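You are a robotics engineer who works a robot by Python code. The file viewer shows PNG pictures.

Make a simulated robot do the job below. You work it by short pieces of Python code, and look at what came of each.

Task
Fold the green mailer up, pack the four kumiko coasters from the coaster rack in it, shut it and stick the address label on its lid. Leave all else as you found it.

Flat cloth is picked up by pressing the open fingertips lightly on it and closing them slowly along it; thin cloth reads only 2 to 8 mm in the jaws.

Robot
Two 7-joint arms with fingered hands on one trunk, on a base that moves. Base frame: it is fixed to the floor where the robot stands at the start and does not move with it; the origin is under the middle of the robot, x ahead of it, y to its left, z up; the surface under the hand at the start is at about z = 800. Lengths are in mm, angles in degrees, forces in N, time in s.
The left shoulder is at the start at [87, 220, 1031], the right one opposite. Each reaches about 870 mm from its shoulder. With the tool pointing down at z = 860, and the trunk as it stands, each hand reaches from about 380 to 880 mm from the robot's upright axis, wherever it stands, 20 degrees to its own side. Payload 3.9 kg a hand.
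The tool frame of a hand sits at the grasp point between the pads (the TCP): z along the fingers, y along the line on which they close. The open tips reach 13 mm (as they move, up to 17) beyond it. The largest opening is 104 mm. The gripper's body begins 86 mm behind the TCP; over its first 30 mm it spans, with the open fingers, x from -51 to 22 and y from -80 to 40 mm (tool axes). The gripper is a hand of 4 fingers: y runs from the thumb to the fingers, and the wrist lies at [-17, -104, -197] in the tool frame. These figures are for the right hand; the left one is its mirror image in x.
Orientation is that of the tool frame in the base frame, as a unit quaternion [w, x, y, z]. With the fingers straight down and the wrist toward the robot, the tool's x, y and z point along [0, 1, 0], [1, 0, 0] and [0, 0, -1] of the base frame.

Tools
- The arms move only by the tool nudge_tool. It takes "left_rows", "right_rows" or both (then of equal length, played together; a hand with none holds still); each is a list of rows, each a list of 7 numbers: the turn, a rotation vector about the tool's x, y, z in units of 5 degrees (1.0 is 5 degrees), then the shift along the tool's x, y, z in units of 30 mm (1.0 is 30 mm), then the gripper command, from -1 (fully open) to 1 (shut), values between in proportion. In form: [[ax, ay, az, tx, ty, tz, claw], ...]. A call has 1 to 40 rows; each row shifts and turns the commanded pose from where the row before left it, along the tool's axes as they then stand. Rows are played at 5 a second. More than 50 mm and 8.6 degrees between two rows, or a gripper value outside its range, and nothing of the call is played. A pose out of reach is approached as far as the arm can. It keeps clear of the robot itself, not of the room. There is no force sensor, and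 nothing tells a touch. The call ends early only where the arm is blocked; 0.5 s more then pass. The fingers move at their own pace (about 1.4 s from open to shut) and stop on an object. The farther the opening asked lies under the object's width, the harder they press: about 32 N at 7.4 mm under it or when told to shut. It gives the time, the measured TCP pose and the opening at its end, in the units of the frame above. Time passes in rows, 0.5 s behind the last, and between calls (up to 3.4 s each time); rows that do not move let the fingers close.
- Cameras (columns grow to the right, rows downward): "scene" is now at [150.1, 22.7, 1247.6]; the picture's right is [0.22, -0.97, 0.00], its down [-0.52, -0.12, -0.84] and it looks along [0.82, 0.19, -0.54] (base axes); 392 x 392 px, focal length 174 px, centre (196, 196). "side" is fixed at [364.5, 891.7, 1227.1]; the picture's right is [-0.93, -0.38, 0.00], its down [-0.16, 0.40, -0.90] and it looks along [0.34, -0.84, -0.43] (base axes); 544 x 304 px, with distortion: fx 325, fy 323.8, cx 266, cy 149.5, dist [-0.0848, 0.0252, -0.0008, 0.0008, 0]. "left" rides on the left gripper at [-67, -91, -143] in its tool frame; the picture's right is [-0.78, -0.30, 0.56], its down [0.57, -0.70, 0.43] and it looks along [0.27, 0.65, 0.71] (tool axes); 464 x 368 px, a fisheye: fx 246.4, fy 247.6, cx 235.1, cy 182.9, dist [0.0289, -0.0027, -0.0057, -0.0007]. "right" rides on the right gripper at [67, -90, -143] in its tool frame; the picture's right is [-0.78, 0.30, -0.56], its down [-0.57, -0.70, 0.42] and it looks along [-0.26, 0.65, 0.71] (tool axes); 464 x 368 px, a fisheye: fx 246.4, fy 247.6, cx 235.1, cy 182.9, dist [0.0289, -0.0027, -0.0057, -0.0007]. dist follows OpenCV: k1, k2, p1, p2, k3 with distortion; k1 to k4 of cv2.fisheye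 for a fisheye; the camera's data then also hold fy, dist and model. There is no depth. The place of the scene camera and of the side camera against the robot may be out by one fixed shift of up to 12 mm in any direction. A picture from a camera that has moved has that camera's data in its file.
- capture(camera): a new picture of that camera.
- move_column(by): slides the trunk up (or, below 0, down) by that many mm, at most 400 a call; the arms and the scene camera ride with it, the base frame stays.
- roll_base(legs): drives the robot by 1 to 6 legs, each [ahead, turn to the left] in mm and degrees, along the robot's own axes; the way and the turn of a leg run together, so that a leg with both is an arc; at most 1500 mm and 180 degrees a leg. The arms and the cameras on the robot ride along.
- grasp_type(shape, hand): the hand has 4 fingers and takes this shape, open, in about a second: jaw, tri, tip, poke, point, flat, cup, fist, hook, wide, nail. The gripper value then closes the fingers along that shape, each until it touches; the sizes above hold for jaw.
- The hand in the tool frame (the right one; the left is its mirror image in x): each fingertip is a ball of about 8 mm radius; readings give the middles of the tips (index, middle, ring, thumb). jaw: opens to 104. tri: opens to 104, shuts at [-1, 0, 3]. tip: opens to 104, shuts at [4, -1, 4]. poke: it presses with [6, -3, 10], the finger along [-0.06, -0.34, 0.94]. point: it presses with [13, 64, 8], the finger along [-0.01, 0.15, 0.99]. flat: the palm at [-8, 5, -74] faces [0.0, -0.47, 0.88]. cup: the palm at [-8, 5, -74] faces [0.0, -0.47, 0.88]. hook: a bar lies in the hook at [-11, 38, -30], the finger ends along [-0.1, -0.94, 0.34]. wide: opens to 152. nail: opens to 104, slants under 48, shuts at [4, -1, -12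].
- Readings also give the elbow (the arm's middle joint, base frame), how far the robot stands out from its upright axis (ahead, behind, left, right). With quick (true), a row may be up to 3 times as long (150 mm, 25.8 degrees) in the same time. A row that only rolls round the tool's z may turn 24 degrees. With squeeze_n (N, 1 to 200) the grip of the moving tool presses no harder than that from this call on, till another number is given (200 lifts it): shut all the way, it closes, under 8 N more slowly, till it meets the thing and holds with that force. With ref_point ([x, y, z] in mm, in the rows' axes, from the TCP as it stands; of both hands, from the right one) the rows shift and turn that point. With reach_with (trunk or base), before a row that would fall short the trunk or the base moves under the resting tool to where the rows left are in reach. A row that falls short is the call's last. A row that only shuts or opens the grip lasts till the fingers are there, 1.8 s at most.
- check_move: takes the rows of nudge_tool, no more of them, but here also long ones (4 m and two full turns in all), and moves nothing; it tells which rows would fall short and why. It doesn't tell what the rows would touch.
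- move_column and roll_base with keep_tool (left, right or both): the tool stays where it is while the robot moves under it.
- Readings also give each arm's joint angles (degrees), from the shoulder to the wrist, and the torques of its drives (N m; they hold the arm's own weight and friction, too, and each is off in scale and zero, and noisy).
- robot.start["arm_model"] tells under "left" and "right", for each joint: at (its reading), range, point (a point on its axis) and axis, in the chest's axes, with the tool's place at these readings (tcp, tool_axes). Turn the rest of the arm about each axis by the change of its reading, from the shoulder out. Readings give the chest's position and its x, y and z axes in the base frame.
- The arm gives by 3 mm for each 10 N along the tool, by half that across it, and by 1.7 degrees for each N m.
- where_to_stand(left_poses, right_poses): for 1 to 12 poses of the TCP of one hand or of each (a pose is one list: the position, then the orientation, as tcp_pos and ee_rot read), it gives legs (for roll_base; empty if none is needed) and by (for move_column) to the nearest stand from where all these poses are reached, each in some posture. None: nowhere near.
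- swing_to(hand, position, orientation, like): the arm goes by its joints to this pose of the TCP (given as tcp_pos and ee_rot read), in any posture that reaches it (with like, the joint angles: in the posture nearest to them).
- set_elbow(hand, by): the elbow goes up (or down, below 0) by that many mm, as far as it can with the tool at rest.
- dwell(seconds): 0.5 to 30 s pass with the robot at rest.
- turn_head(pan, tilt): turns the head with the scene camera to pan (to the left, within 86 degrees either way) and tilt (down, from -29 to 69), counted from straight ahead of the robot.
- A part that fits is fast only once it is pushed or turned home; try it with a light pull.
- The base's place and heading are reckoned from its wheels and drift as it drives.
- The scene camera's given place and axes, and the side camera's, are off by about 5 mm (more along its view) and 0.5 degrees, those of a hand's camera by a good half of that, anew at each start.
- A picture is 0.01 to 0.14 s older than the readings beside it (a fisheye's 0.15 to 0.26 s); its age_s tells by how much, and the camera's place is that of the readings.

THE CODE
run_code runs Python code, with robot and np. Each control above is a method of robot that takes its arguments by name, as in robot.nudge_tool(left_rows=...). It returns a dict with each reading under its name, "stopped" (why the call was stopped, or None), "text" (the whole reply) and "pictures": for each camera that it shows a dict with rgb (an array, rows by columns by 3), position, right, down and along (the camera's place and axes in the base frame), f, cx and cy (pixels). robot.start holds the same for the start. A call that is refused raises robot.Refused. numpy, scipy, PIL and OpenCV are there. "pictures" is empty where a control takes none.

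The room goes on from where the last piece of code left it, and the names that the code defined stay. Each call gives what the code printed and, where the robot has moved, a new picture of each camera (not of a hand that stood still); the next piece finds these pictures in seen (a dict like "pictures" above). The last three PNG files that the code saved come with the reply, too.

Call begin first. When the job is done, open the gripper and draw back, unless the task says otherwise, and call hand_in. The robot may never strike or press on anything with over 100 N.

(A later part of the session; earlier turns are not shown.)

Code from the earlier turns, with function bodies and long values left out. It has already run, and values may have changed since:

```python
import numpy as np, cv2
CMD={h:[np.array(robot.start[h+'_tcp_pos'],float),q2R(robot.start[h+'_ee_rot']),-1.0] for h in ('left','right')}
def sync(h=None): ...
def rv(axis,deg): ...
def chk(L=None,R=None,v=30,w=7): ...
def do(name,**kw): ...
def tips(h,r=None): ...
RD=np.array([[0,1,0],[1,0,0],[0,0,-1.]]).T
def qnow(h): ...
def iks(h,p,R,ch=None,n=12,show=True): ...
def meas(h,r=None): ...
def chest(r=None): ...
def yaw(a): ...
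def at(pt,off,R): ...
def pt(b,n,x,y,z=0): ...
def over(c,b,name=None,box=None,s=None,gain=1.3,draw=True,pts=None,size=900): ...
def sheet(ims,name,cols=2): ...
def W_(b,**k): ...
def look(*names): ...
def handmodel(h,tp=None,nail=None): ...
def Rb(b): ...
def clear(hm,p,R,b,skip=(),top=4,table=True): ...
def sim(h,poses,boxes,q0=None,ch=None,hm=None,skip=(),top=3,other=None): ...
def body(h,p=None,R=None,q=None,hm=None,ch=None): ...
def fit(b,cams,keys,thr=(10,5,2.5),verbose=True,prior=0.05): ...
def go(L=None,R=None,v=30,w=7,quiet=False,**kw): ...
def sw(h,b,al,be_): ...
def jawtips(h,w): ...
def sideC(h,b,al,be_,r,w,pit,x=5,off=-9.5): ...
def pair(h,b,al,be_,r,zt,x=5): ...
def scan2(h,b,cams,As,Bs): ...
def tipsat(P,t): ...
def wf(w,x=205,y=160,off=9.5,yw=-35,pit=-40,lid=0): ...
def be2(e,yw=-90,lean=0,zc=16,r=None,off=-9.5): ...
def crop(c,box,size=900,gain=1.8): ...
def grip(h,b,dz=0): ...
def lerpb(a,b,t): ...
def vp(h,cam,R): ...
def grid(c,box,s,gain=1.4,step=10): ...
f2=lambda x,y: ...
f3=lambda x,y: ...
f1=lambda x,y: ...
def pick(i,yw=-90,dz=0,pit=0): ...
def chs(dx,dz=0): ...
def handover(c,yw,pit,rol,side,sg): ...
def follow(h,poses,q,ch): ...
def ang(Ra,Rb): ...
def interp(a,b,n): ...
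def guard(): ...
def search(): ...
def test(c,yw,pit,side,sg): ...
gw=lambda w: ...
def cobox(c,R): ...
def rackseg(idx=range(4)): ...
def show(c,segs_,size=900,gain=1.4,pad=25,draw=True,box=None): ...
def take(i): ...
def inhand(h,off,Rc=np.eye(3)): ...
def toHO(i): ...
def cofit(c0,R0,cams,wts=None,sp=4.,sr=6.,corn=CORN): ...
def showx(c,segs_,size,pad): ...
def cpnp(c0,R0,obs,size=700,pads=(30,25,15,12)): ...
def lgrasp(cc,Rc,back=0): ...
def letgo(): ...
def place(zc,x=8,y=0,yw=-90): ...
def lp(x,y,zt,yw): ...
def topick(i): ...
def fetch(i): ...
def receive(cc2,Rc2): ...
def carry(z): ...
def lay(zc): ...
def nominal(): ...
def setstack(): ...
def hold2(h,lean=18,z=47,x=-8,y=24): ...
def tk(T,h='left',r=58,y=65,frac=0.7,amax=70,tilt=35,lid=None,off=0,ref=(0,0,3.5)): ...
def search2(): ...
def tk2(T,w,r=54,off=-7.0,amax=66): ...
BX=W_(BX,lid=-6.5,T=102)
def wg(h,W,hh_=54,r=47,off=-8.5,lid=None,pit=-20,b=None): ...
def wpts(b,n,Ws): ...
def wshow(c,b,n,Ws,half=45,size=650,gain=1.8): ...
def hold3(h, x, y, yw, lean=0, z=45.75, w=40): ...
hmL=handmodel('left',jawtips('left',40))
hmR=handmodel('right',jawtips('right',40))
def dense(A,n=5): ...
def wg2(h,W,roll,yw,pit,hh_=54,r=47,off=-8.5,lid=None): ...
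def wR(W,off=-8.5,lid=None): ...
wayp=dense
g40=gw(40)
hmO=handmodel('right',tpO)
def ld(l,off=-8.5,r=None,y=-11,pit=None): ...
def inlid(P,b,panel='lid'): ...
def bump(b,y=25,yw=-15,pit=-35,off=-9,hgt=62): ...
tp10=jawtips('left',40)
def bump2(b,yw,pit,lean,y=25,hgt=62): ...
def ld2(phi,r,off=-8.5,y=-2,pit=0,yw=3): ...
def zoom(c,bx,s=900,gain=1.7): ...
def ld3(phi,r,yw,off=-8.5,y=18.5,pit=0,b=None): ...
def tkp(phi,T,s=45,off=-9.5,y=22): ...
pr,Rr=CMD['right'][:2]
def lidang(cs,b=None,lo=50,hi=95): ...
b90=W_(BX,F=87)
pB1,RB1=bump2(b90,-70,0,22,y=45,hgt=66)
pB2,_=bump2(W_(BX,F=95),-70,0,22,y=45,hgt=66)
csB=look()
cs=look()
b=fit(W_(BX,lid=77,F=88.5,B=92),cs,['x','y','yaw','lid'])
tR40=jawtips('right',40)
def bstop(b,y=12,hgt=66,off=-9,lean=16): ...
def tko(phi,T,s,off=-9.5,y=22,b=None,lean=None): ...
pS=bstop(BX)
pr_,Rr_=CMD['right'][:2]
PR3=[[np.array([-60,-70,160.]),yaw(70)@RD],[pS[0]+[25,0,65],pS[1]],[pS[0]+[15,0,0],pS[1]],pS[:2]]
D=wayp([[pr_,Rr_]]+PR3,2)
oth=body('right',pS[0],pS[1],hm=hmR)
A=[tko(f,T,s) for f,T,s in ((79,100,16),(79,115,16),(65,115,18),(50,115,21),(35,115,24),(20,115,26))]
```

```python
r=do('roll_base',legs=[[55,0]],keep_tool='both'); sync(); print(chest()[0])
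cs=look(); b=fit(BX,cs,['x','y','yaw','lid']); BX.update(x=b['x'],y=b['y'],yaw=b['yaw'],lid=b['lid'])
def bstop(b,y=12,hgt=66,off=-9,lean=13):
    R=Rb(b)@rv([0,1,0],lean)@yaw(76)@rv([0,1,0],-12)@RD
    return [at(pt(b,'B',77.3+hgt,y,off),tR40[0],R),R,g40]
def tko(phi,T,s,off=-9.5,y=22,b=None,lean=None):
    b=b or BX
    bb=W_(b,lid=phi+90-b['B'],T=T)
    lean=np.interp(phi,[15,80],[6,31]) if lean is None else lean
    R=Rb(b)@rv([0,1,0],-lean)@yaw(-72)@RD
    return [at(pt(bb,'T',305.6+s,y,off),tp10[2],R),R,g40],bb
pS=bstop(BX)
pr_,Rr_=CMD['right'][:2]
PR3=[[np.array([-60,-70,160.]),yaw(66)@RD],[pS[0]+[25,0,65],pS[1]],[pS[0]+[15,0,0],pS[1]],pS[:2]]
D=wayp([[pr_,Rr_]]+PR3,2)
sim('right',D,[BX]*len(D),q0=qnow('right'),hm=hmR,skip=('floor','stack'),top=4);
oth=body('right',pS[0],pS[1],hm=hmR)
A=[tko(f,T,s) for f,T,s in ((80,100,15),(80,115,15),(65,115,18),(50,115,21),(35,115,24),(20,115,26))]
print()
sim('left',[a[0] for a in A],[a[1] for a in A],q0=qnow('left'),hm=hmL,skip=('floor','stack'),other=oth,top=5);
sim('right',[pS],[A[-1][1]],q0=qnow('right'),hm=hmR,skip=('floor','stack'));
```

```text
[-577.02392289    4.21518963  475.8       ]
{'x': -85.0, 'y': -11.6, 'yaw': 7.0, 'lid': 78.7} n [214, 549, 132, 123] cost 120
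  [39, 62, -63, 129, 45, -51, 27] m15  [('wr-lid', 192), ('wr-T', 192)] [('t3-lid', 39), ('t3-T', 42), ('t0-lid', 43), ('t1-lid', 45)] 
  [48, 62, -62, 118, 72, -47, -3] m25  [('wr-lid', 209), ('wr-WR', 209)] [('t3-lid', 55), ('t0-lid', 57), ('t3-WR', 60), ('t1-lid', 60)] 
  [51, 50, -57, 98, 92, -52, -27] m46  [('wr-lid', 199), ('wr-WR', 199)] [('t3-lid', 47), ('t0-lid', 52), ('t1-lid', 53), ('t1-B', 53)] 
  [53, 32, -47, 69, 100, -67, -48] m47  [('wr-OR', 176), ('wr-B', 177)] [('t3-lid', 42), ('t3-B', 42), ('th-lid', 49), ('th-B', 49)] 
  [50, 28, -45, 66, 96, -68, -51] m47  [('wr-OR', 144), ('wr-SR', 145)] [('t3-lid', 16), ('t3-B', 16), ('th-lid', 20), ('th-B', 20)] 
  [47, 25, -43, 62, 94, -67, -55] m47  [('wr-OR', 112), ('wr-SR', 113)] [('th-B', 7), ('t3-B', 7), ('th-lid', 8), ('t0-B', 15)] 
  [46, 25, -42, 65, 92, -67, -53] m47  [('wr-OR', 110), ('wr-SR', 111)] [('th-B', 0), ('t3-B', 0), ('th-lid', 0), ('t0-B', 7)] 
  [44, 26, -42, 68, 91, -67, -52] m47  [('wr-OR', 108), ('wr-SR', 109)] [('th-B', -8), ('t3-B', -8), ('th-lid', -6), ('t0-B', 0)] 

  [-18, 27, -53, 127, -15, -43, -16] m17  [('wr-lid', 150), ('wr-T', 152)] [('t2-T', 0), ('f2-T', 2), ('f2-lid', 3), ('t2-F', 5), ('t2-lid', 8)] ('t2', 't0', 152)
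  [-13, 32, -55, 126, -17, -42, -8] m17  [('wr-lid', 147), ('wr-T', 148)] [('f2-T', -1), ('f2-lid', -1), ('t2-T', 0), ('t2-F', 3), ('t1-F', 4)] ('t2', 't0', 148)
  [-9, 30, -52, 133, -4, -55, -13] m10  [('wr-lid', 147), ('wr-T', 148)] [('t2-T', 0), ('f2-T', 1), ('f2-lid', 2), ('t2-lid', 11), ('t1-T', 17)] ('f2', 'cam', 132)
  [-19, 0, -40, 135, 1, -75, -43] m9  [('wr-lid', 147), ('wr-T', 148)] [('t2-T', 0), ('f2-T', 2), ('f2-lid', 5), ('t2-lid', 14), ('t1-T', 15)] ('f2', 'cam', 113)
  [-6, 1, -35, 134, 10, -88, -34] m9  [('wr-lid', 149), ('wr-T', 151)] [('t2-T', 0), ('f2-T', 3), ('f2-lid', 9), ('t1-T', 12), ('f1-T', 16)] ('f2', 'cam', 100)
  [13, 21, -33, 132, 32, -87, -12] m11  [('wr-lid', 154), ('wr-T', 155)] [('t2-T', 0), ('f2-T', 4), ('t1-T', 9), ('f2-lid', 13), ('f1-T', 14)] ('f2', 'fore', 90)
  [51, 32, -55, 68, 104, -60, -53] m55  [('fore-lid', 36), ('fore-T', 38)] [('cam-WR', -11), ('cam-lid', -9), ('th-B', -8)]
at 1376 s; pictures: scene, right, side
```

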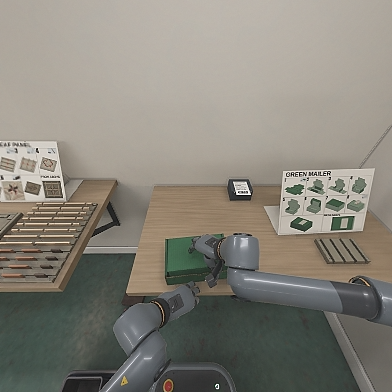

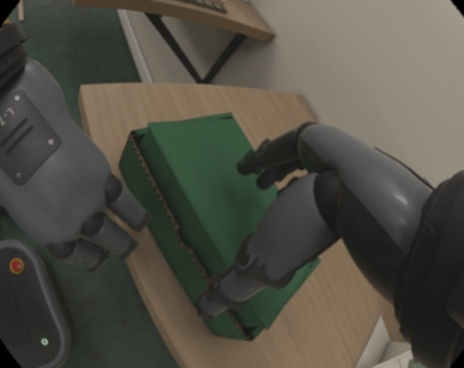

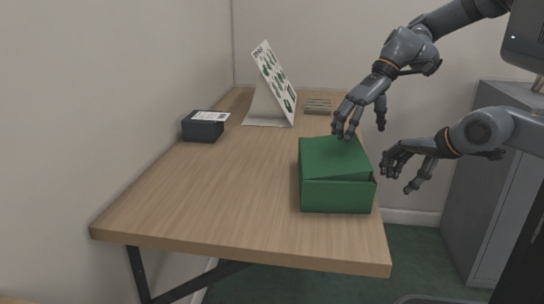

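```python
def bstop(b,y=35,hgt=64,off=-9,lean=24,yw=82,pit=0):
    R=Rb(b)@rv([0,1,0],lean)@yaw(yw)@rv([0,1,0],pit)@RD
    return [at(pt(b,'B',77.3+hgt,y,off),tR40[0],R),R,g40]
for lean,yw,pit in ((24,82,0),(24,82,-8),(22,84,0),(28,82,0)):
    pS=bstop(BX,lean=lean,yw=yw,pit=pit)
    print(lean,yw,pit,np.round([Rb(BX).T@(pS[0]+pS[1]@t-[BX['x'],BX['y'],0]) for t in tR40]).tolist())
    sim('right',[pS],[W_(BX,lid=16)],q0=np.array([44,26,-42,68,91,-67,-52.]),hm=hmR,skip=('floor','stack'),top=8);
```

```text
24 82 0 [[84.0, 35.0, 66.0], [102.0, 32.0, 58.0], [122.0, 29.0, 52.0], [86.0, -22.0, 67.0]]
  [62, 9, -44, 34, 90, -83, -58] m31 UNREACH 7 0 [('fore-T', 43), ('fore-lid', 43)] [('t0-B', 0), ('t3-B', 1), ('f0-B', 3), ('th-B', 4), ('th-lid', 5), ('f0-lid', 6), ('t0-lid', 8), ('t3-lid', 8)] 
24 82 -8 [[84.0, 35.0, 66.0], [102.0, 32.0, 58.0], [122.0, 29.0, 52.0], [82.0, -22.0, 59.0]]
  [61, 10, -44, 31, 98, -81, -63] m29  [('fore-lid', 36), ('fore-T', 36)] [('t3-B', -2), ('t0-B', 0), ('th-B', 0), ('th-lid', 2), ('f0-B', 3), ('f0-lid', 5), ('t0-lid', 8), ('cam-lid', 12)] 
22 84 0 [[84.0, 35.0, 66.0], [102.0, 33.0, 58.0], [123.0, 31.0, 54.0], [87.0, -22.0, 66.0]]
  [67, 5, -44, 22, 91, -83, -66] m19  [('fore-T', 52), ('fore-lid', 52)] [('t0-B', 0), ('f0-B', 3), ('t3-B', 3), ('f0-lid', 5), ('th-B', 5), ('th-lid', 7), ('t0-lid', 8), ('t3-lid', 10)] 
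28 82 0 [[84.0, 35.0, 66.0], [101.0, 32.0, 56.0], [121.0, 29.0, 50.0], [86.0, -22.0, 66.0]]
  [62, 9, -44, 34, 90, -86, -56] m28 UNREACH 20 1 [('fore-T', 41), ('fore-lid', 41)] [('t0-B', 0), ('t3-B', 1), ('f0-B', 4), ('th-B', 4), ('th-lid', 6), ('f0-lid', 6), ('t0-lid', 8), ('t3-lid', 8)]
at 1376 s; pictures: none, as the robot has not moved
```

```python
for lean,yw,pit,y in ((6,86,-32,15),(8,86,-38,15),(8,84,-28,10),(4,88,-42,15)):
    pS=bstop(BX,lean=lean,yw=yw,pit=pit,y=y,hgt=67)
    print(lean,yw,pit,np.round([Rb(BX).T@(pS[0]+pS[1]@t-[BX['x'],BX['y'],0]) for t in tR40]).tolist())
    sim('right',[pS],[W_(BX,lid=16)],q0=np.array([44,26,-42,68,91,-67,-52.]),hm=hmR,skip=('floor','stack'),top=14);
```

```text
6 86 -32 [[84.0, 15.0, 69.0], [104.0, 14.0, 66.0], [125.0, 10.0, 67.0], [86.0, -34.0, 39.0]]
  [42, 18, -25, 50, 103, -76, -85] m38  [('fore-lid', 43), ('fore-WR', 44)] [('th-B', -5), ('th-lid', -5), ('t0-B', 0), ('f0-B', 1), ('f0-lid', 1), ('t3-B', 1), ('t0-lid', 6), ('palm-lid', 14), ('palm-WR', 15), ('t1-B', 19), ('wrist-WR', 20), ('wrist-lid', 20), ('f1-B', 20), ('f1-lid', 21)] 
8 86 -38 [[84.0, 15.0, 69.0], [104.0, 14.0, 66.0], [125.0, 10.0, 66.0], [85.0, -31.0, 34.0]]
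  [44, 14, -20, 39, 105, -81, -91] m34  [('fore-lid', 50), ('fore-WR', 50)] [('th-B', -6), ('th-lid', -5), ('t3-B', 0), ('t0-B', 0), ('f0-B', 1), ('f0-lid', 1), ('t0-lid', 6), ('palm-lid', 11), ('palm-WR', 11), ('th-WR', 17), ('wrist-WR', 19), ('wrist-lid', 19), ('t1-B', 19), ('f1-B', 20)] 
8 84 -28 [[84.0, 10.0, 69.0], [104.0, 8.0, 66.0], [124.0, 4.0, 66.0], [84.0, -41.0, 43.0]]
  [41, 20, -28, 56, 101, -74, -78] m41  [('fore-lid', 39), ('fore-WR', 41)] [('th-lid', -6), ('th-B', -6), ('t3-B', -1), ('t0-B', 0), ('f0-B', 1), ('f0-lid', 1), ('t0-lid', 6), ('palm-lid', 17), ('palm-WR', 17), ('t1-B', 19), ('f1-B', 21), ('f1-lid', 21), ('wrist-WR', 22), ('wrist-lid', 22)] 
4 88 -42 [[84.0, 15.0, 69.0], [104.0, 14.0, 67.0], [125.0, 11.0, 68.0], [89.0, -28.0, 31.0]]
  [51, 8, 1, 22, 90, -88, -104] m20  [('fore-lid', 48), ('fore-WR', 49)] [('th-B', -4), ('th-lid', -4), ('t0-B', 0), ('f0-B', 0), ('f0-lid', 0), ('t3-B', 3), ('t0-lid', 6), ('palm-lid', 8), ('palm-WR', 8), ('th-WR', 14), ('wrist-OR', 16), ('palm-OR', 17), ('palm-B', 18), ('palm-SR', 18)]
at 1376 s; pictures: none, as the robot has not moved
```

```python
pS=bstop(BX,lean=11,yw=86,pit=-28,y=18,hgt=67,off=-10)
sim('right',[pS],[W_(BX,lid=16)],q0=np.array([44,26,-42,68,91,-67,-52.]),hm=hmR,skip=('floor','stack'),top=12);
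pr_,Rr_=CMD['right'][:2]
ex=Rb(BX)[:,0]
PR3=[[np.array([-70,-70,175.]),yaw(66)@RD],[pS[0]+25*ex+[0,0,80],pS[1]],[pS[0]+20*ex,pS[1]],[pS[0]+5*ex,pS[1]]]
D=wayp([[pr_,Rr_]]+PR3,2)
sim('right',D,[BX]*len(D),q0=qnow('right'),hm=hmR,skip=('floor','stack'),top=3);
r=chk(R=[a+[g40] for a in PR3])
if 'every row is in reach' in r['text']:
    go(R=[a+[g40] for a in PR3[:3]],v=16,w=4)
    go(R=[PR3[3]+[g40]],v=5)
    a0=tko(80,100,15,off=-20,y=5)[0]
    go(L=[[a0[0]+[-20,0,0],a0[1],g40],a0],v=10)
    cs=look()
    sheet([over(c,BX,size=700) for c in cs],'b.png',2)
```

```text
[45, 17, -29, 47, 102, -77, -80] m38  [('fore-lid', 35), ('fore-WR', 37)] [('th-B', -2), ('th-lid', -2), ('t3-B', 0), ('t0-B', 1), ('f0-B', 2), ('f0-lid', 3), ('t0-lid', 6), ('t1-B', 20), ('f1-B', 22), ('f1-lid', 23), ('t1-lid', 24), ('palm-lid', 25)] 
  [37, 61, -60, 130, 45, -53, 26] m13  [('wr-lid', 200), ('wr-T', 200)] [('t3-lid', 45), ('t3-T', 47), ('t0-lid', 49)] 
  [46, 63, -58, 121, 72, -50, -2] m22  [('wr-lid', 222), ('wr-WR', 223)] [('t3-lid', 68), ('t0-lid', 70), ('t3-WR', 73)] 
  [44, 48, -48, 97, 99, -54, -38] m47  [('wr-WR', 192), ('wr-lid', 192)] [('t3-lid', 54), ('th-lid', 61), ('t3-B', 62)] 
  [50, 23, -31, 55, 106, -77, -70] m37  [('wr-OR', 147), ('wr-SR', 148)] [('t3-lid', 46), ('t3-B', 46), ('th-lid', 52)] 
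  [50, 18, -28, 46, 103, -79, -77] m36  [('wr-OR', 113), ('wr-SR', 114)] [('t3-lid', 24), ('t3-B', 24), ('th-lid', 25)] 
  [56, 10, -20, 24, 96, -81, -89] m22  [('wr-OR', 82), ('wr-SR', 83)] [('th-lid', 18), ('th-B', 18), ('t3-B', 20)] 
  [50, 13, -24, 37, 98, -79, -84] m35  [('wr-OR', 79), ('wr-SR', 81)] [('th-B', 11), ('th-lid', 11), ('t3-B', 13)] 
  [47, 15, -26, 44, 99, -78, -81] m36  [('wr-OR', 76), ('wr-SR', 78)] [('th-lid', 3), ('th-B', 3), ('t3-B', 5)] 
every row is in reach
right fingertips at the last pose, as now bent (base frame): [[556.0, 245.0, 885.0], [578.0, 252.0, 880.0], [602.0, 256.0, 878.0], [585.0, 142.0, 831.0]]
right p [23.  -7.2 58. ] err [-2.4  0.1  0.2] rot 0.3 w 39.8 q [58, 11, -26, 22, 103, -80, -90]
right p [10.2 -9.8 57.6] err [-0.3 -0.8 -0.2] rot 0.3 w 39.8 q [48, 17, -29, 43, 103, -77, -81]
left p [-212.1   -5.5   72.2] err [ 0.8 -0.   0.7] rot 0.2 w 39.6 q [-25, 17, -52, 126, -16, -44, -27]
at 1384 s; pictures: scene, right, left, side, b.png
```

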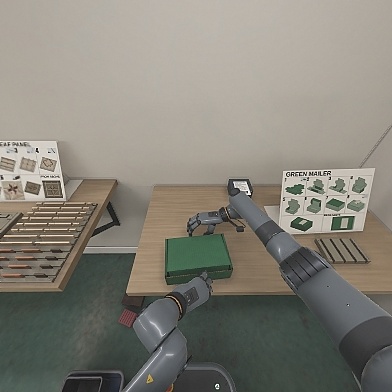

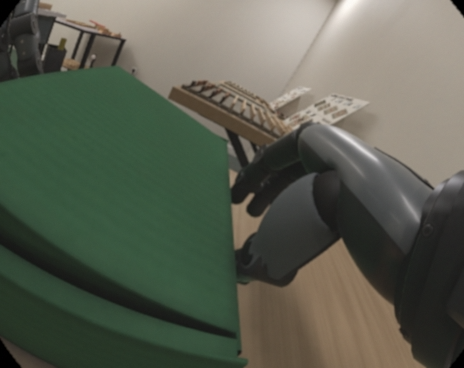

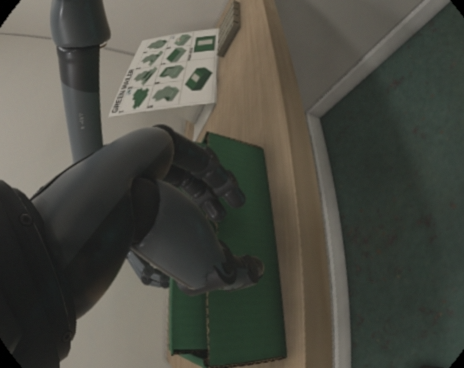

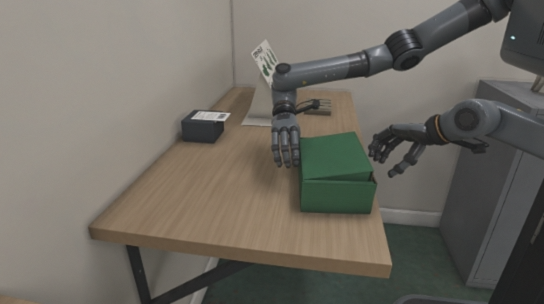

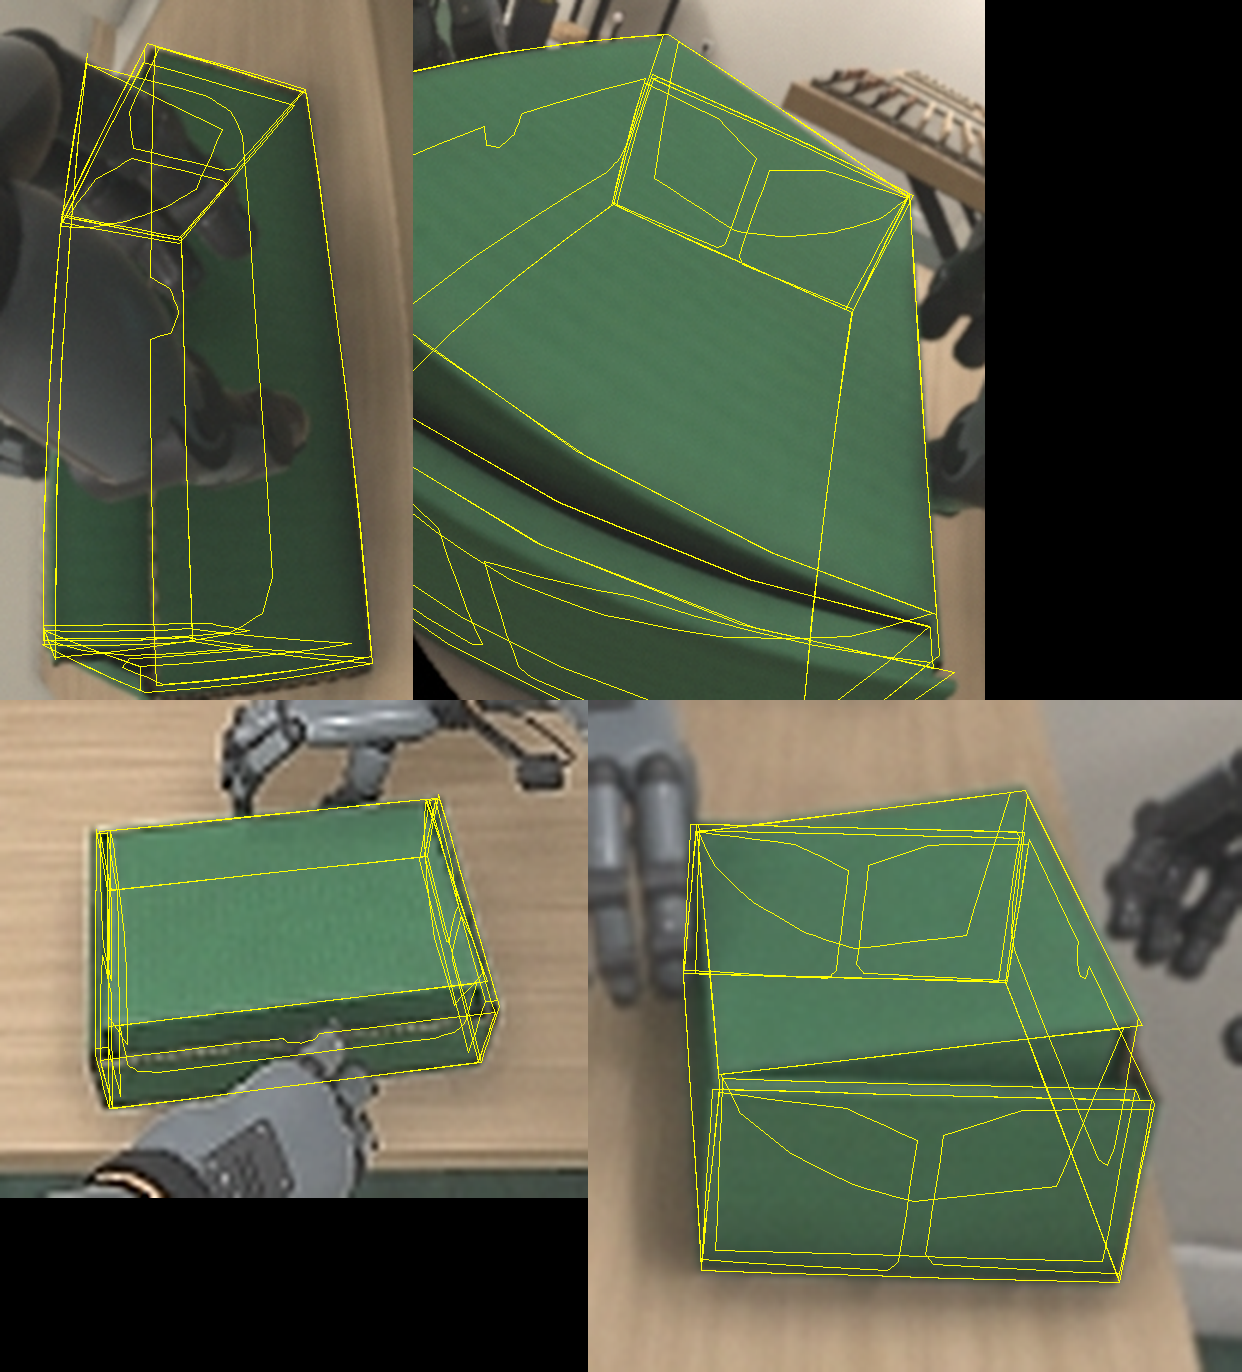

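```python
go(R=[[pS[0]-1*ex,pS[1],g40]],v=3)
def tko2(phi,T,s,push=0,**k):
    a,bb=tko(phi,T,s,y=5,**k); d=pt(bb,'lid',156.3,0,0)-pt(bb,'lid',157.3,0,0)
    return [a[0]+push*d,a[1],g40]
go(L=[tko2(80,100,15),tko2(80,115,15,push=2)],v=3)
print(np.round((tips('left')-meas('left')[0])@meas('left')[1],1))
go(L=[tko2(f,115,s,push=2) for f,s in ((75,16),(70,17),(64,18))],v=4)
cs=look()
b=fit(W_(BX,lid=63,T=112),cs,['x','y','yaw','lid'])
sheet([over(c,b,size=700) for c in cs],'b.png',2)
```

```text
right p [ 3.4 -9.5 58.2] err [-1.1  0.3  0.4] rot 0.3 w 40.1 q [46, 18, -30, 47, 103, -77, -80]
left p [-198.4   -3.    70.2] err [-2.   0.4  1. ] rot 0.3 w 39.6 q [-22, 17, -50, 125, -13, -44, -28]
[[ -8.8  27.9   3.6]
 [ 10.5  28.1   4. ]
 [ 31.3  27.2  -0.1]
 [  0.2 -29.4   2.9]]
left p [-192.    -2.7  112. ] err [-1.8 -0.   0.9] rot 0.5 w 39.6 q [-16, 16, -49, 131, -4, -59, -28]
{'x': -85.4, 'y': -10.2, 'yaw': 6.7, 'lid': 63.7} n [517, 233, 153, 117] cost 172
at 1390 s; pictures: scene, right, left, side, b.png
```

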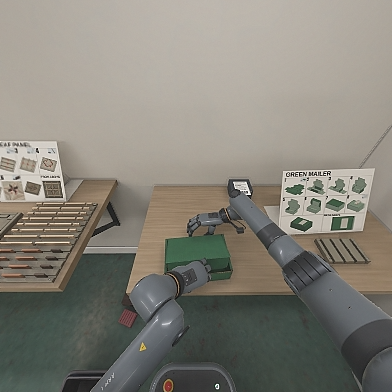

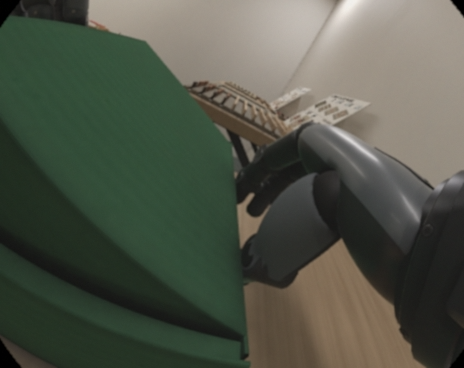

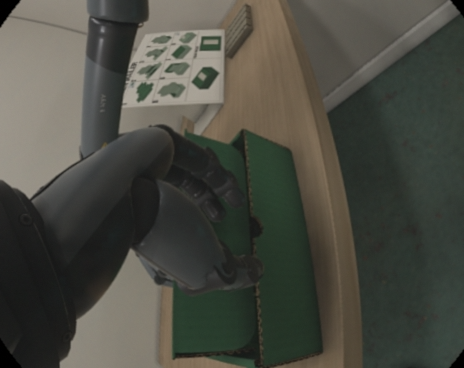

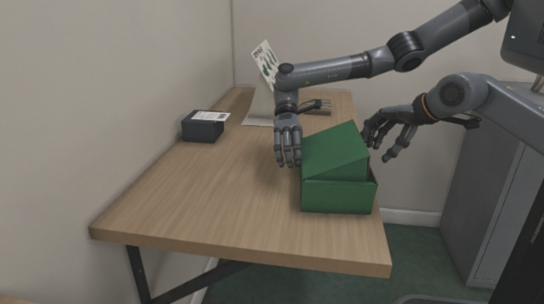

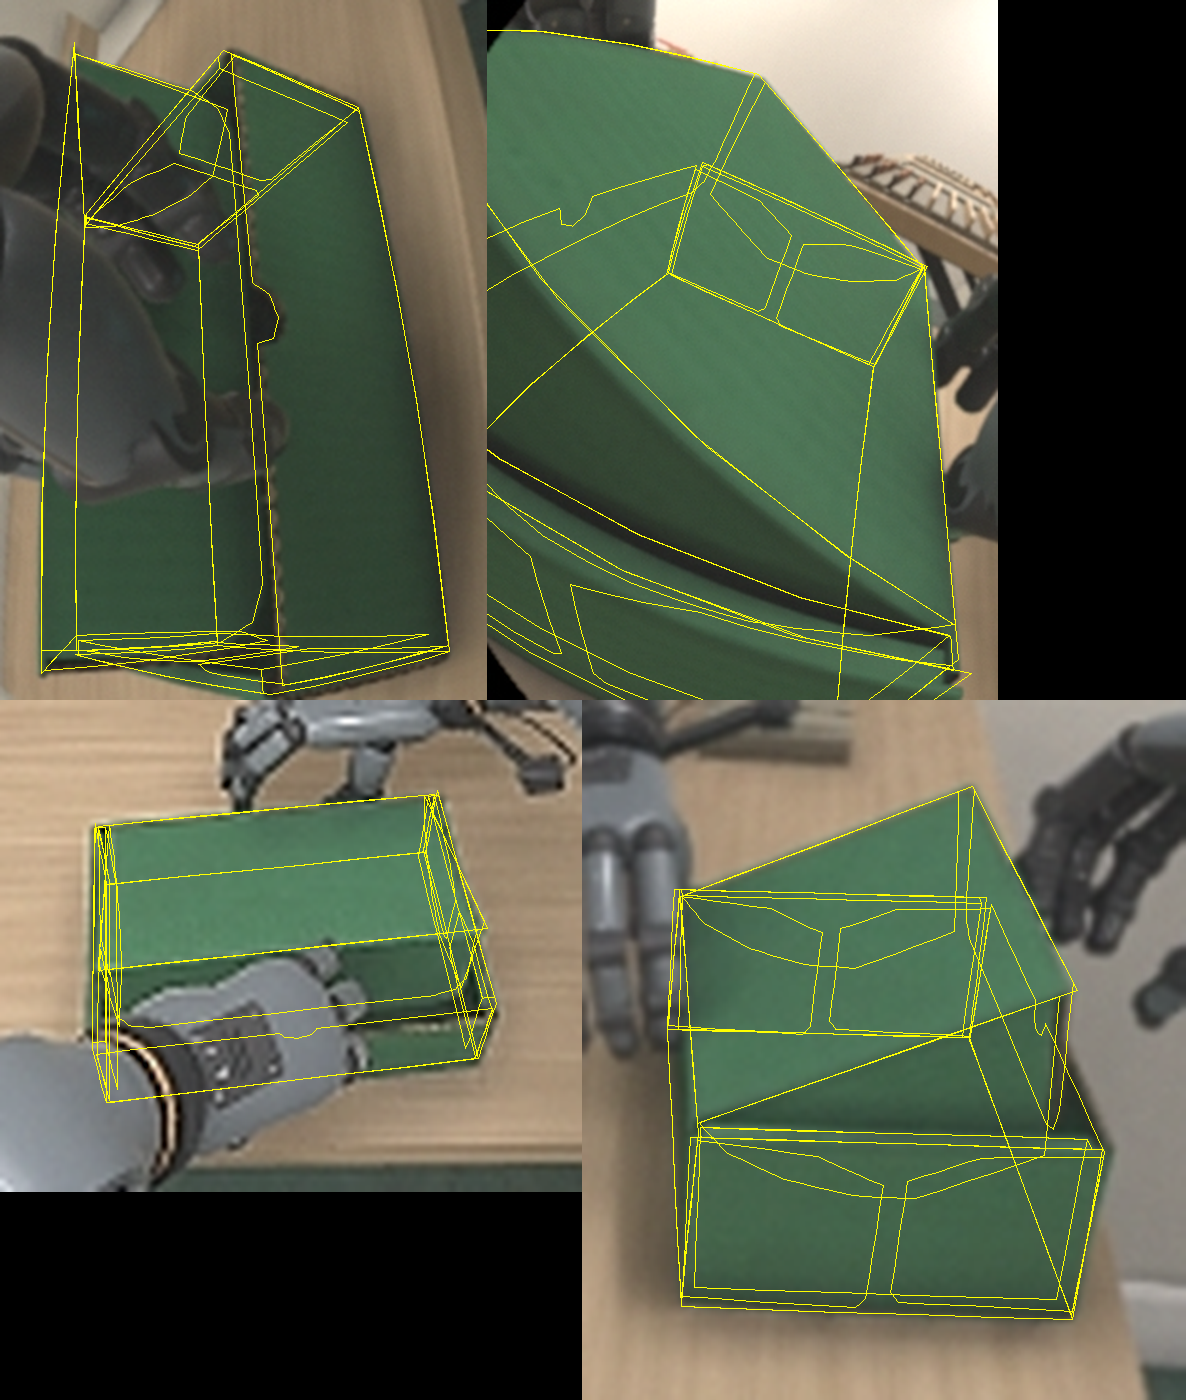

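```python
go(L=[tko2(f,115,s,push=3) for f,s in ((58,19),(52,20),(46,21),(40,22))],v=5)
cs=look()
b=fit(W_(BX,lid=40,T=114),cs,['x','y','yaw','lid'])
sheet([over(c,b,size=700) for c in cs],'b.png',2)
print(inlid(tips('left'),b))
```

```text
left p [-163.4    1.1  166.9] err [-1.1  0.3  0.5] rot 0.5 w 40.0 q [-2, 13, -42, 134, 11, -80, -23]
{'x': -87.1, 'y': -10.3, 'yaw': 8.0, 'lid': 38.4} n [373, 179, 152, 90] cost 229
[[159.3  -7.5  58.8]
 [151.2  -2.1  42.1]
 [146.4   3.9  22. ]
 [163.1  49.9  65.8]]
at 1394 s; pictures: scene, left, side, b.png
```

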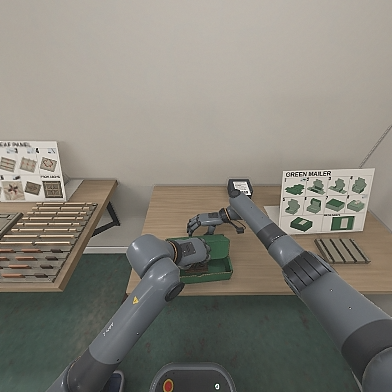

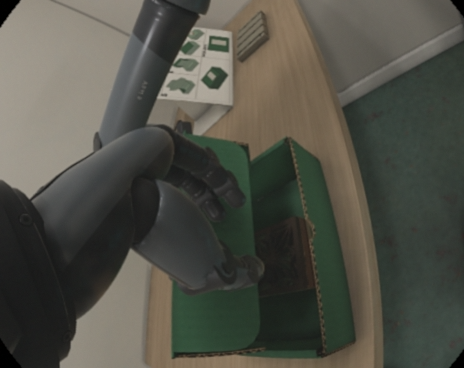

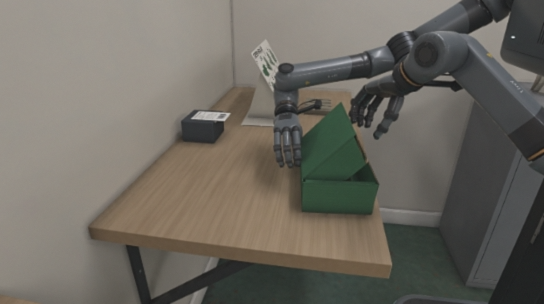

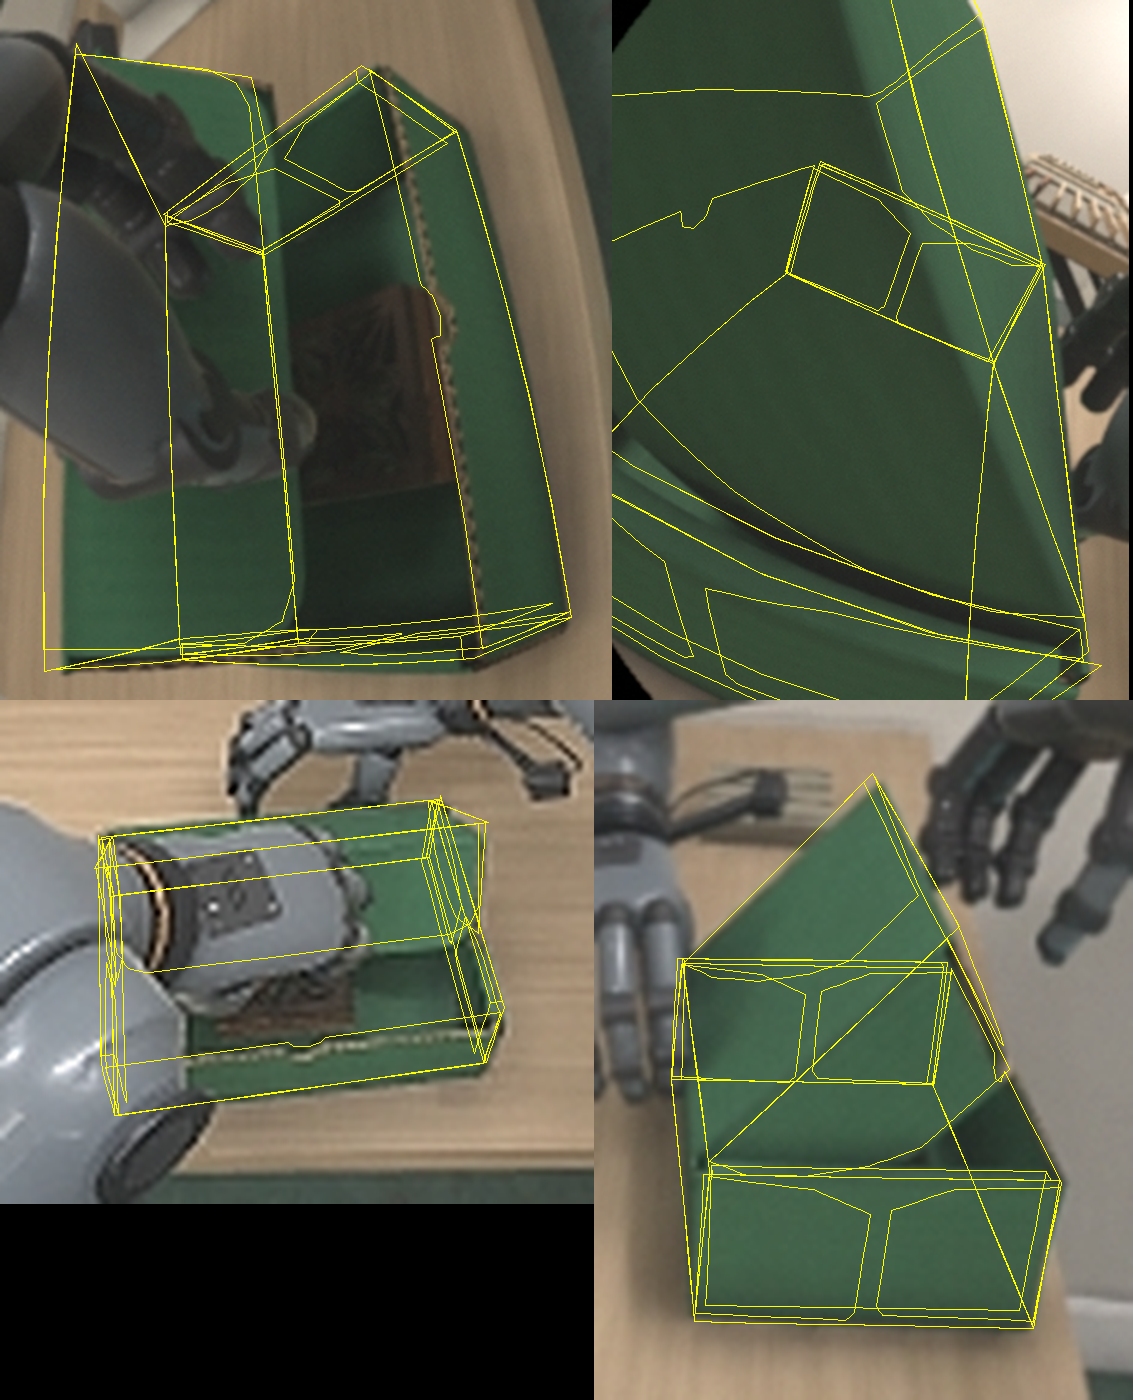

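```python
go(L=[tko2(f,115,s,push=4) for f,s in ((34,23),(28,24),(22,25),(17,26))],v=5)
csC=look()
bC=fit(W_(BX,lid=22,T=114,B=88,x=-89,F=86),csC,['x','y','yaw','lid'])
a=tko2(17,115,26,push=4)
a2=tko2(19,115,26,push=-8); a3=tko2(24,100,30,push=-40)
go(L=[a2],v=3); go(L=[a3],v=8); do('dwell',seconds=0.8)
cs=look()
b=fit(W_(bC,lid=38,T=100),cs,['x','y','yaw','lid'])
sheet([over(c,b,size=700) for c in cs],'b.png',2)
sheet([zoom(csC[3],(270,80,400,220)),zoom(cs[3],(270,80,400,220))],'a.png',2)
```

```text
left p [-119.7    5.7  207. ] err [ 0.1 -0.3  2.2] rot 0.8 w 39.5 q [14, 15, -32, 129, 30, -89, -15]
{'x': -88.7, 'y': -11.7, 'yaw': 6.7, 'lid': 21.3} n [561, 141, 163, 129] cost 219
left p [-126.8    5.9  213.7] err [1.2 0.9 0.6] rot 0.3 w 39.5 q [14, 15, -33, 130, 29, -90, -14]
left p [-158.2    1.3  239.1] err [0.1 0.1 0.7] rot 0.3 w 39.5 q [13, 16, -36, 138, 26, -94, -10]
{'x': -91.4, 'y': -10.0, 'yaw': 6.6, 'lid': 38.8} n [557, 199, 148, 117] cost 146
at 1402 s; pictures: scene, left, side, b.png, a.png
```

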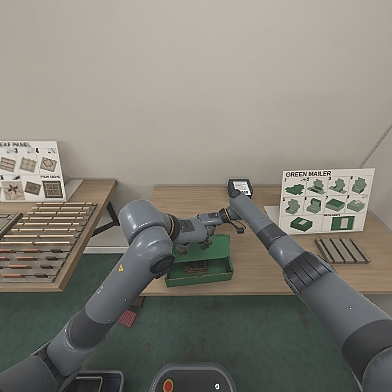

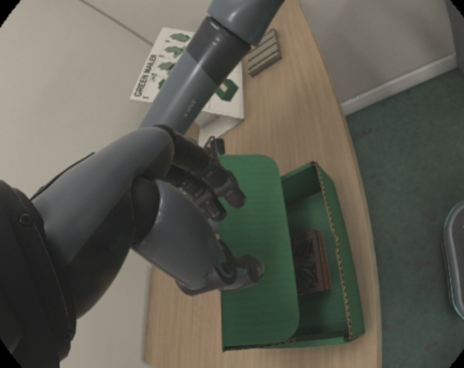

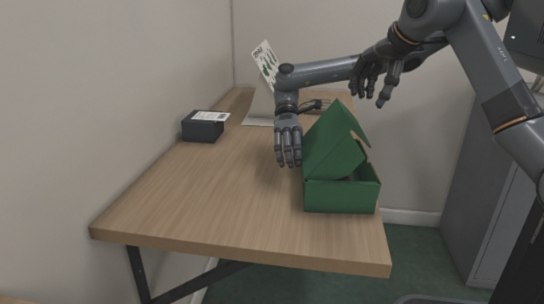

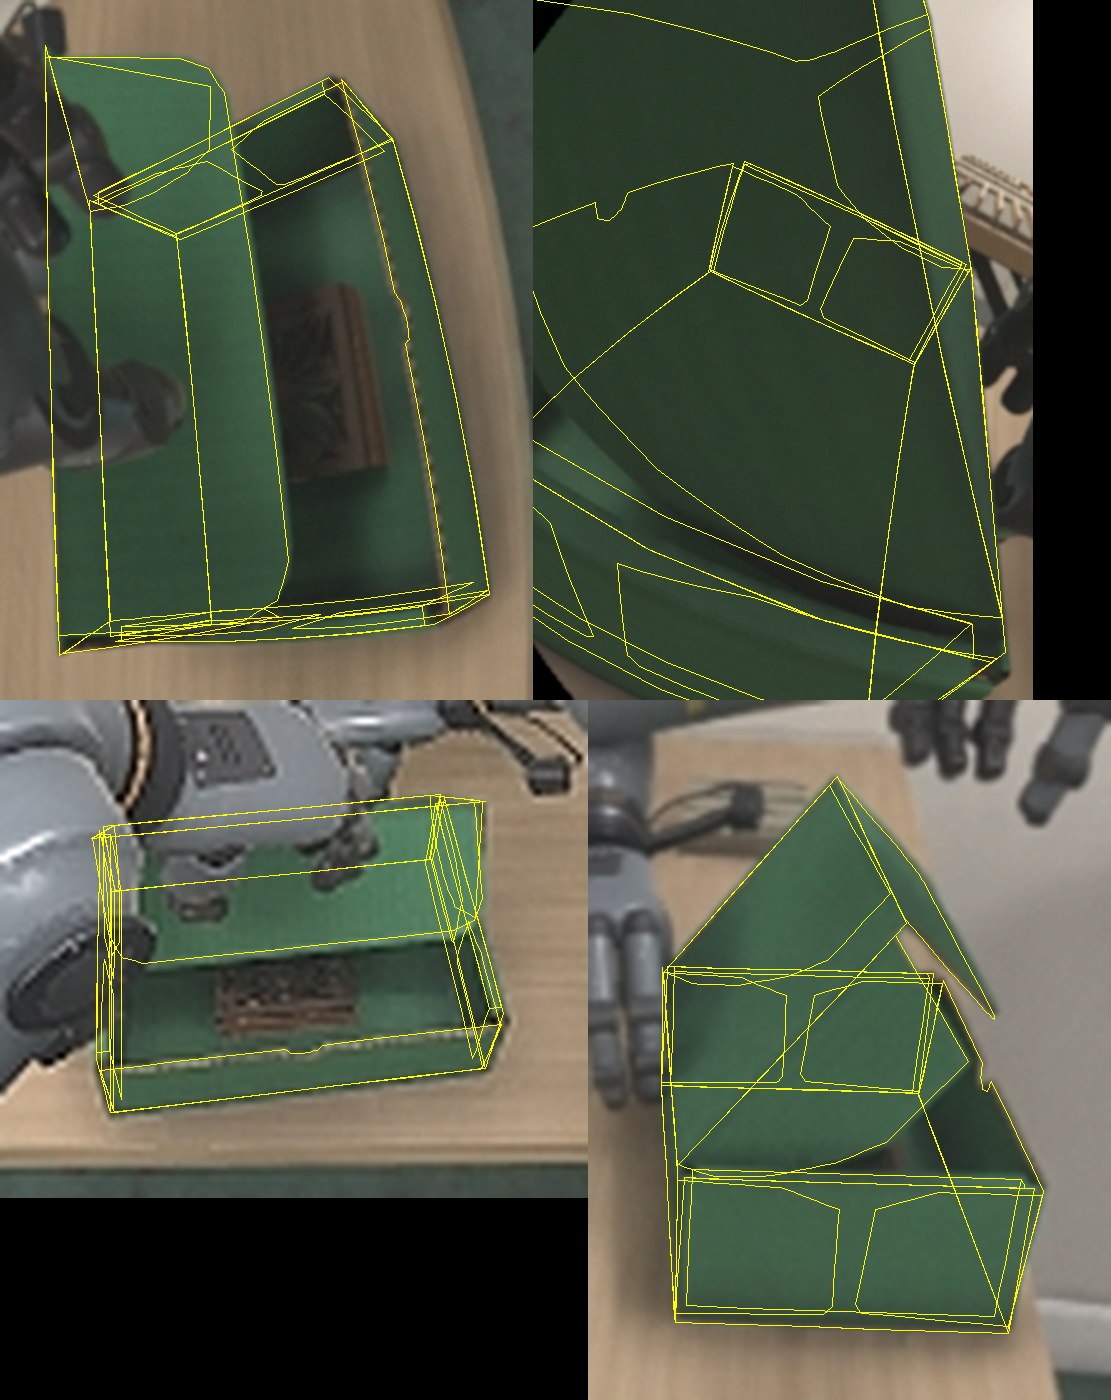

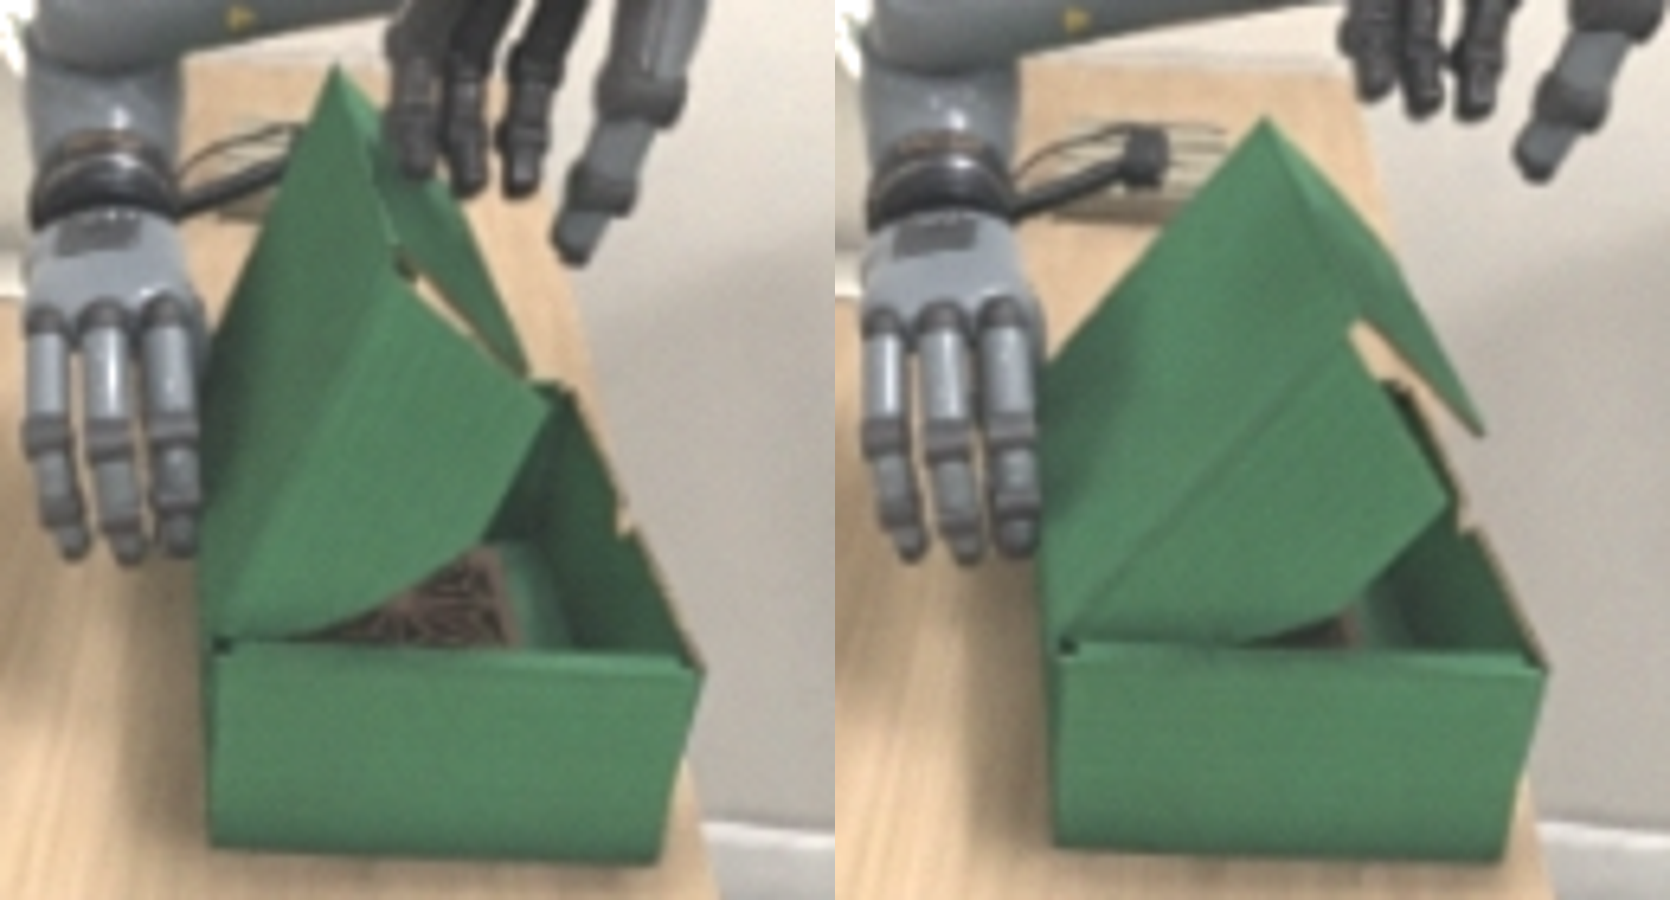

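```python
guard()
BX.update(x=b['x'],y=b['y'],yaw=b['yaw'],lid=b['lid'],B=88,F=86,T=100)
tL50=jawtips('left',50); hmL50=handmodel('left',tL50); g50=gw(50)
tR10=jawtips('right',10); hmR10=handmodel('right',tR10); g10=gw(10)
def lift(phi,T,yw=-25,pit=-72,y=12,dx=14,dz=-9.5):
    bb=W_(BX,lid=phi+90-BX['B'],T=T)
    R=Rb(BX)@yaw(yw)@rv([0,1,0],pit)@RD
    P=pt(bb,'T',376.3,y,0)+Rb(BX)@[dx,0,dz]
    return [at(P,tL50[3],R),R,g50],bb
def onlid(phi,r=130,off=-9,y=-8,T=100,lean=4):
    bb=W_(BX,lid=phi+90-BX['B'],T=T)
    R=Rb(BX)@rv([0,1,0],lean)@yaw(90)@RD
    return [at(pt(bb,'lid',156.3+r,y,off),tR10[0],R),R,g10],bb
for yw in (0,-15,-30,-45):
  for pit in (-60,-75):
    (p,R,_),bb=lift(37,100,yw,pit)
    print(yw,pit,np.round(p),clear(hmL50,p,R,bb,skip=('floor','stack'),top=5))
    _=iks('left',p,R)
print(qnow('left'))
```

```text
0 -60 [-122.   -1.  169.] [('th-T', -11), ('t2-T', -9), ('t0-lid', -7), ('t1-lid', -7), ('t0-T', -6)]
   left [-1, 19, -62, 99, -93, -69, 101] margin 42 elbow [-502.  293.  193.] wrist [-345.  -10.  176.]
   left [-12, 14, -56, 121, 88, 59, -100] margin 23 elbow [-558.  271.  193.] wrist [-345.  -10.  176.]
0 -75 [-130.   -2.  171.] [('th-T', -7), ('t1-T', 4), ('t0-T', 4), ('t0-lid', 6), ('t1-lid', 6)]
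   left [3, 20, -65, 89, -106, -78, 114] margin 37 elbow [-479.  297.  195.] wrist [-348.  -10.  121.]
   left [-11, 13, -60, 110, 64, 65, -82] margin 34 elbow [-554.  267.  191.] wrist [-348.  -10.  121.]
-15 -60 [-122.   -5.  169.] [('th-T', -11), ('t0-T', -9), ('t1-lid', -8), ('t2-lid', -7), ('f1-T', -5)]
   left [3, 32, -64, 105, -89, -59, 108] margin 39 elbow [-479.  354.  217.] wrist [-340.   44.  176.]
   left [-16, 21, -49, 127, 94, 39, -98] margin 17 elbow [-574.  306.  204.] wrist [-340.   44.  176.]
-15 -75 [-130.   -4.  171.] [('th-T', -7), ('t2-T', 1), ('t1-T', 2), ('t2-lid', 2), ('t1-lid', 4)]
   left [12, 33, -72, 96, -101, -74, 122] margin 41 elbow [-438.  356.  225.] wrist [-342.   44.  121.]
   left [-14, 21, -56, 115, 62, 49, -71] margin 29 elbow [-567.  304.  201.] wrist [-342.   44.  121.]
-30 -60 [-123.   -9.  169.] [('th-T', -12), ('t1-lid', -8), ('t0-T', -6), ('t1-T', -5), ('f1-T', -5)]
   left [-33, 1, -40, 120, 10, 5, -27] margin 24 elbow [-649.  203.  219.] wrist [-320.   95.  176.]
   left [-12, 32, -45, 129, 103, 27, -93] margin 15 elbow [-550.  359.  221.] wrist [-320.   95.  176.]
-30 -75 [-131.   -6.  171.] [('th-T', -8), ('t2-T', -3), ('t2-lid', -3), ('t1-T', 2), ('t1-lid', 4)]
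   left [-20, 19, -47, 115, 36, 32, -41] margin 29 elbow [-598.  296.  207.] wrist [-323.   96.  121.]
   left [-7, 33, -57, 118, 63, 43, -58] margin 26 elbow [-532.  362.  220.] wrist [-323.   96.  121.]
-45 -60 [-125.  -12.  169.] [('th-T', -10), ('t1-T', -8), ('t1-lid', -5), ('f1-T', -3), ('f1-lid', -3)]
   left [-22, 16, -38, 113, -20, 11, 20] margin 31 elbow [-601.  285.  206.] wrist [-289.  139.  176.]
   left [-20, 20, -41, 118, 6, 7, -3] margin 26 elbow [-594.  304.  208.] wrist [-289.  139.  176.]
   left [-8, 38, -42, 128, 100, 12, -79] margin 16 elbow [-530.  390.  237.] wrist [-289.  139.  176.]
-45 -75 [-132.   -7.  171.] [('th-T', -8), ('t2-T', -6), ('t2-lid', -6), ('t1-T', 2), ('f2-T', 3)]
   left [-18, 22, -43, 109, 9, 31, -5] margin 35 elbow [-583.  311.  207.] wrist [-291.  141.  121.]
   left [-2, 40, -57, 117, 53, 38, -37] margin 27 elbow [-505.  394.  239.] wrist [-291.  141.  121.]
[ 13.2  15.6 -36.3 137.6  25.7 -94.2 -10.2]
at 1402 s; pictures: none, as the robot has not moved
```

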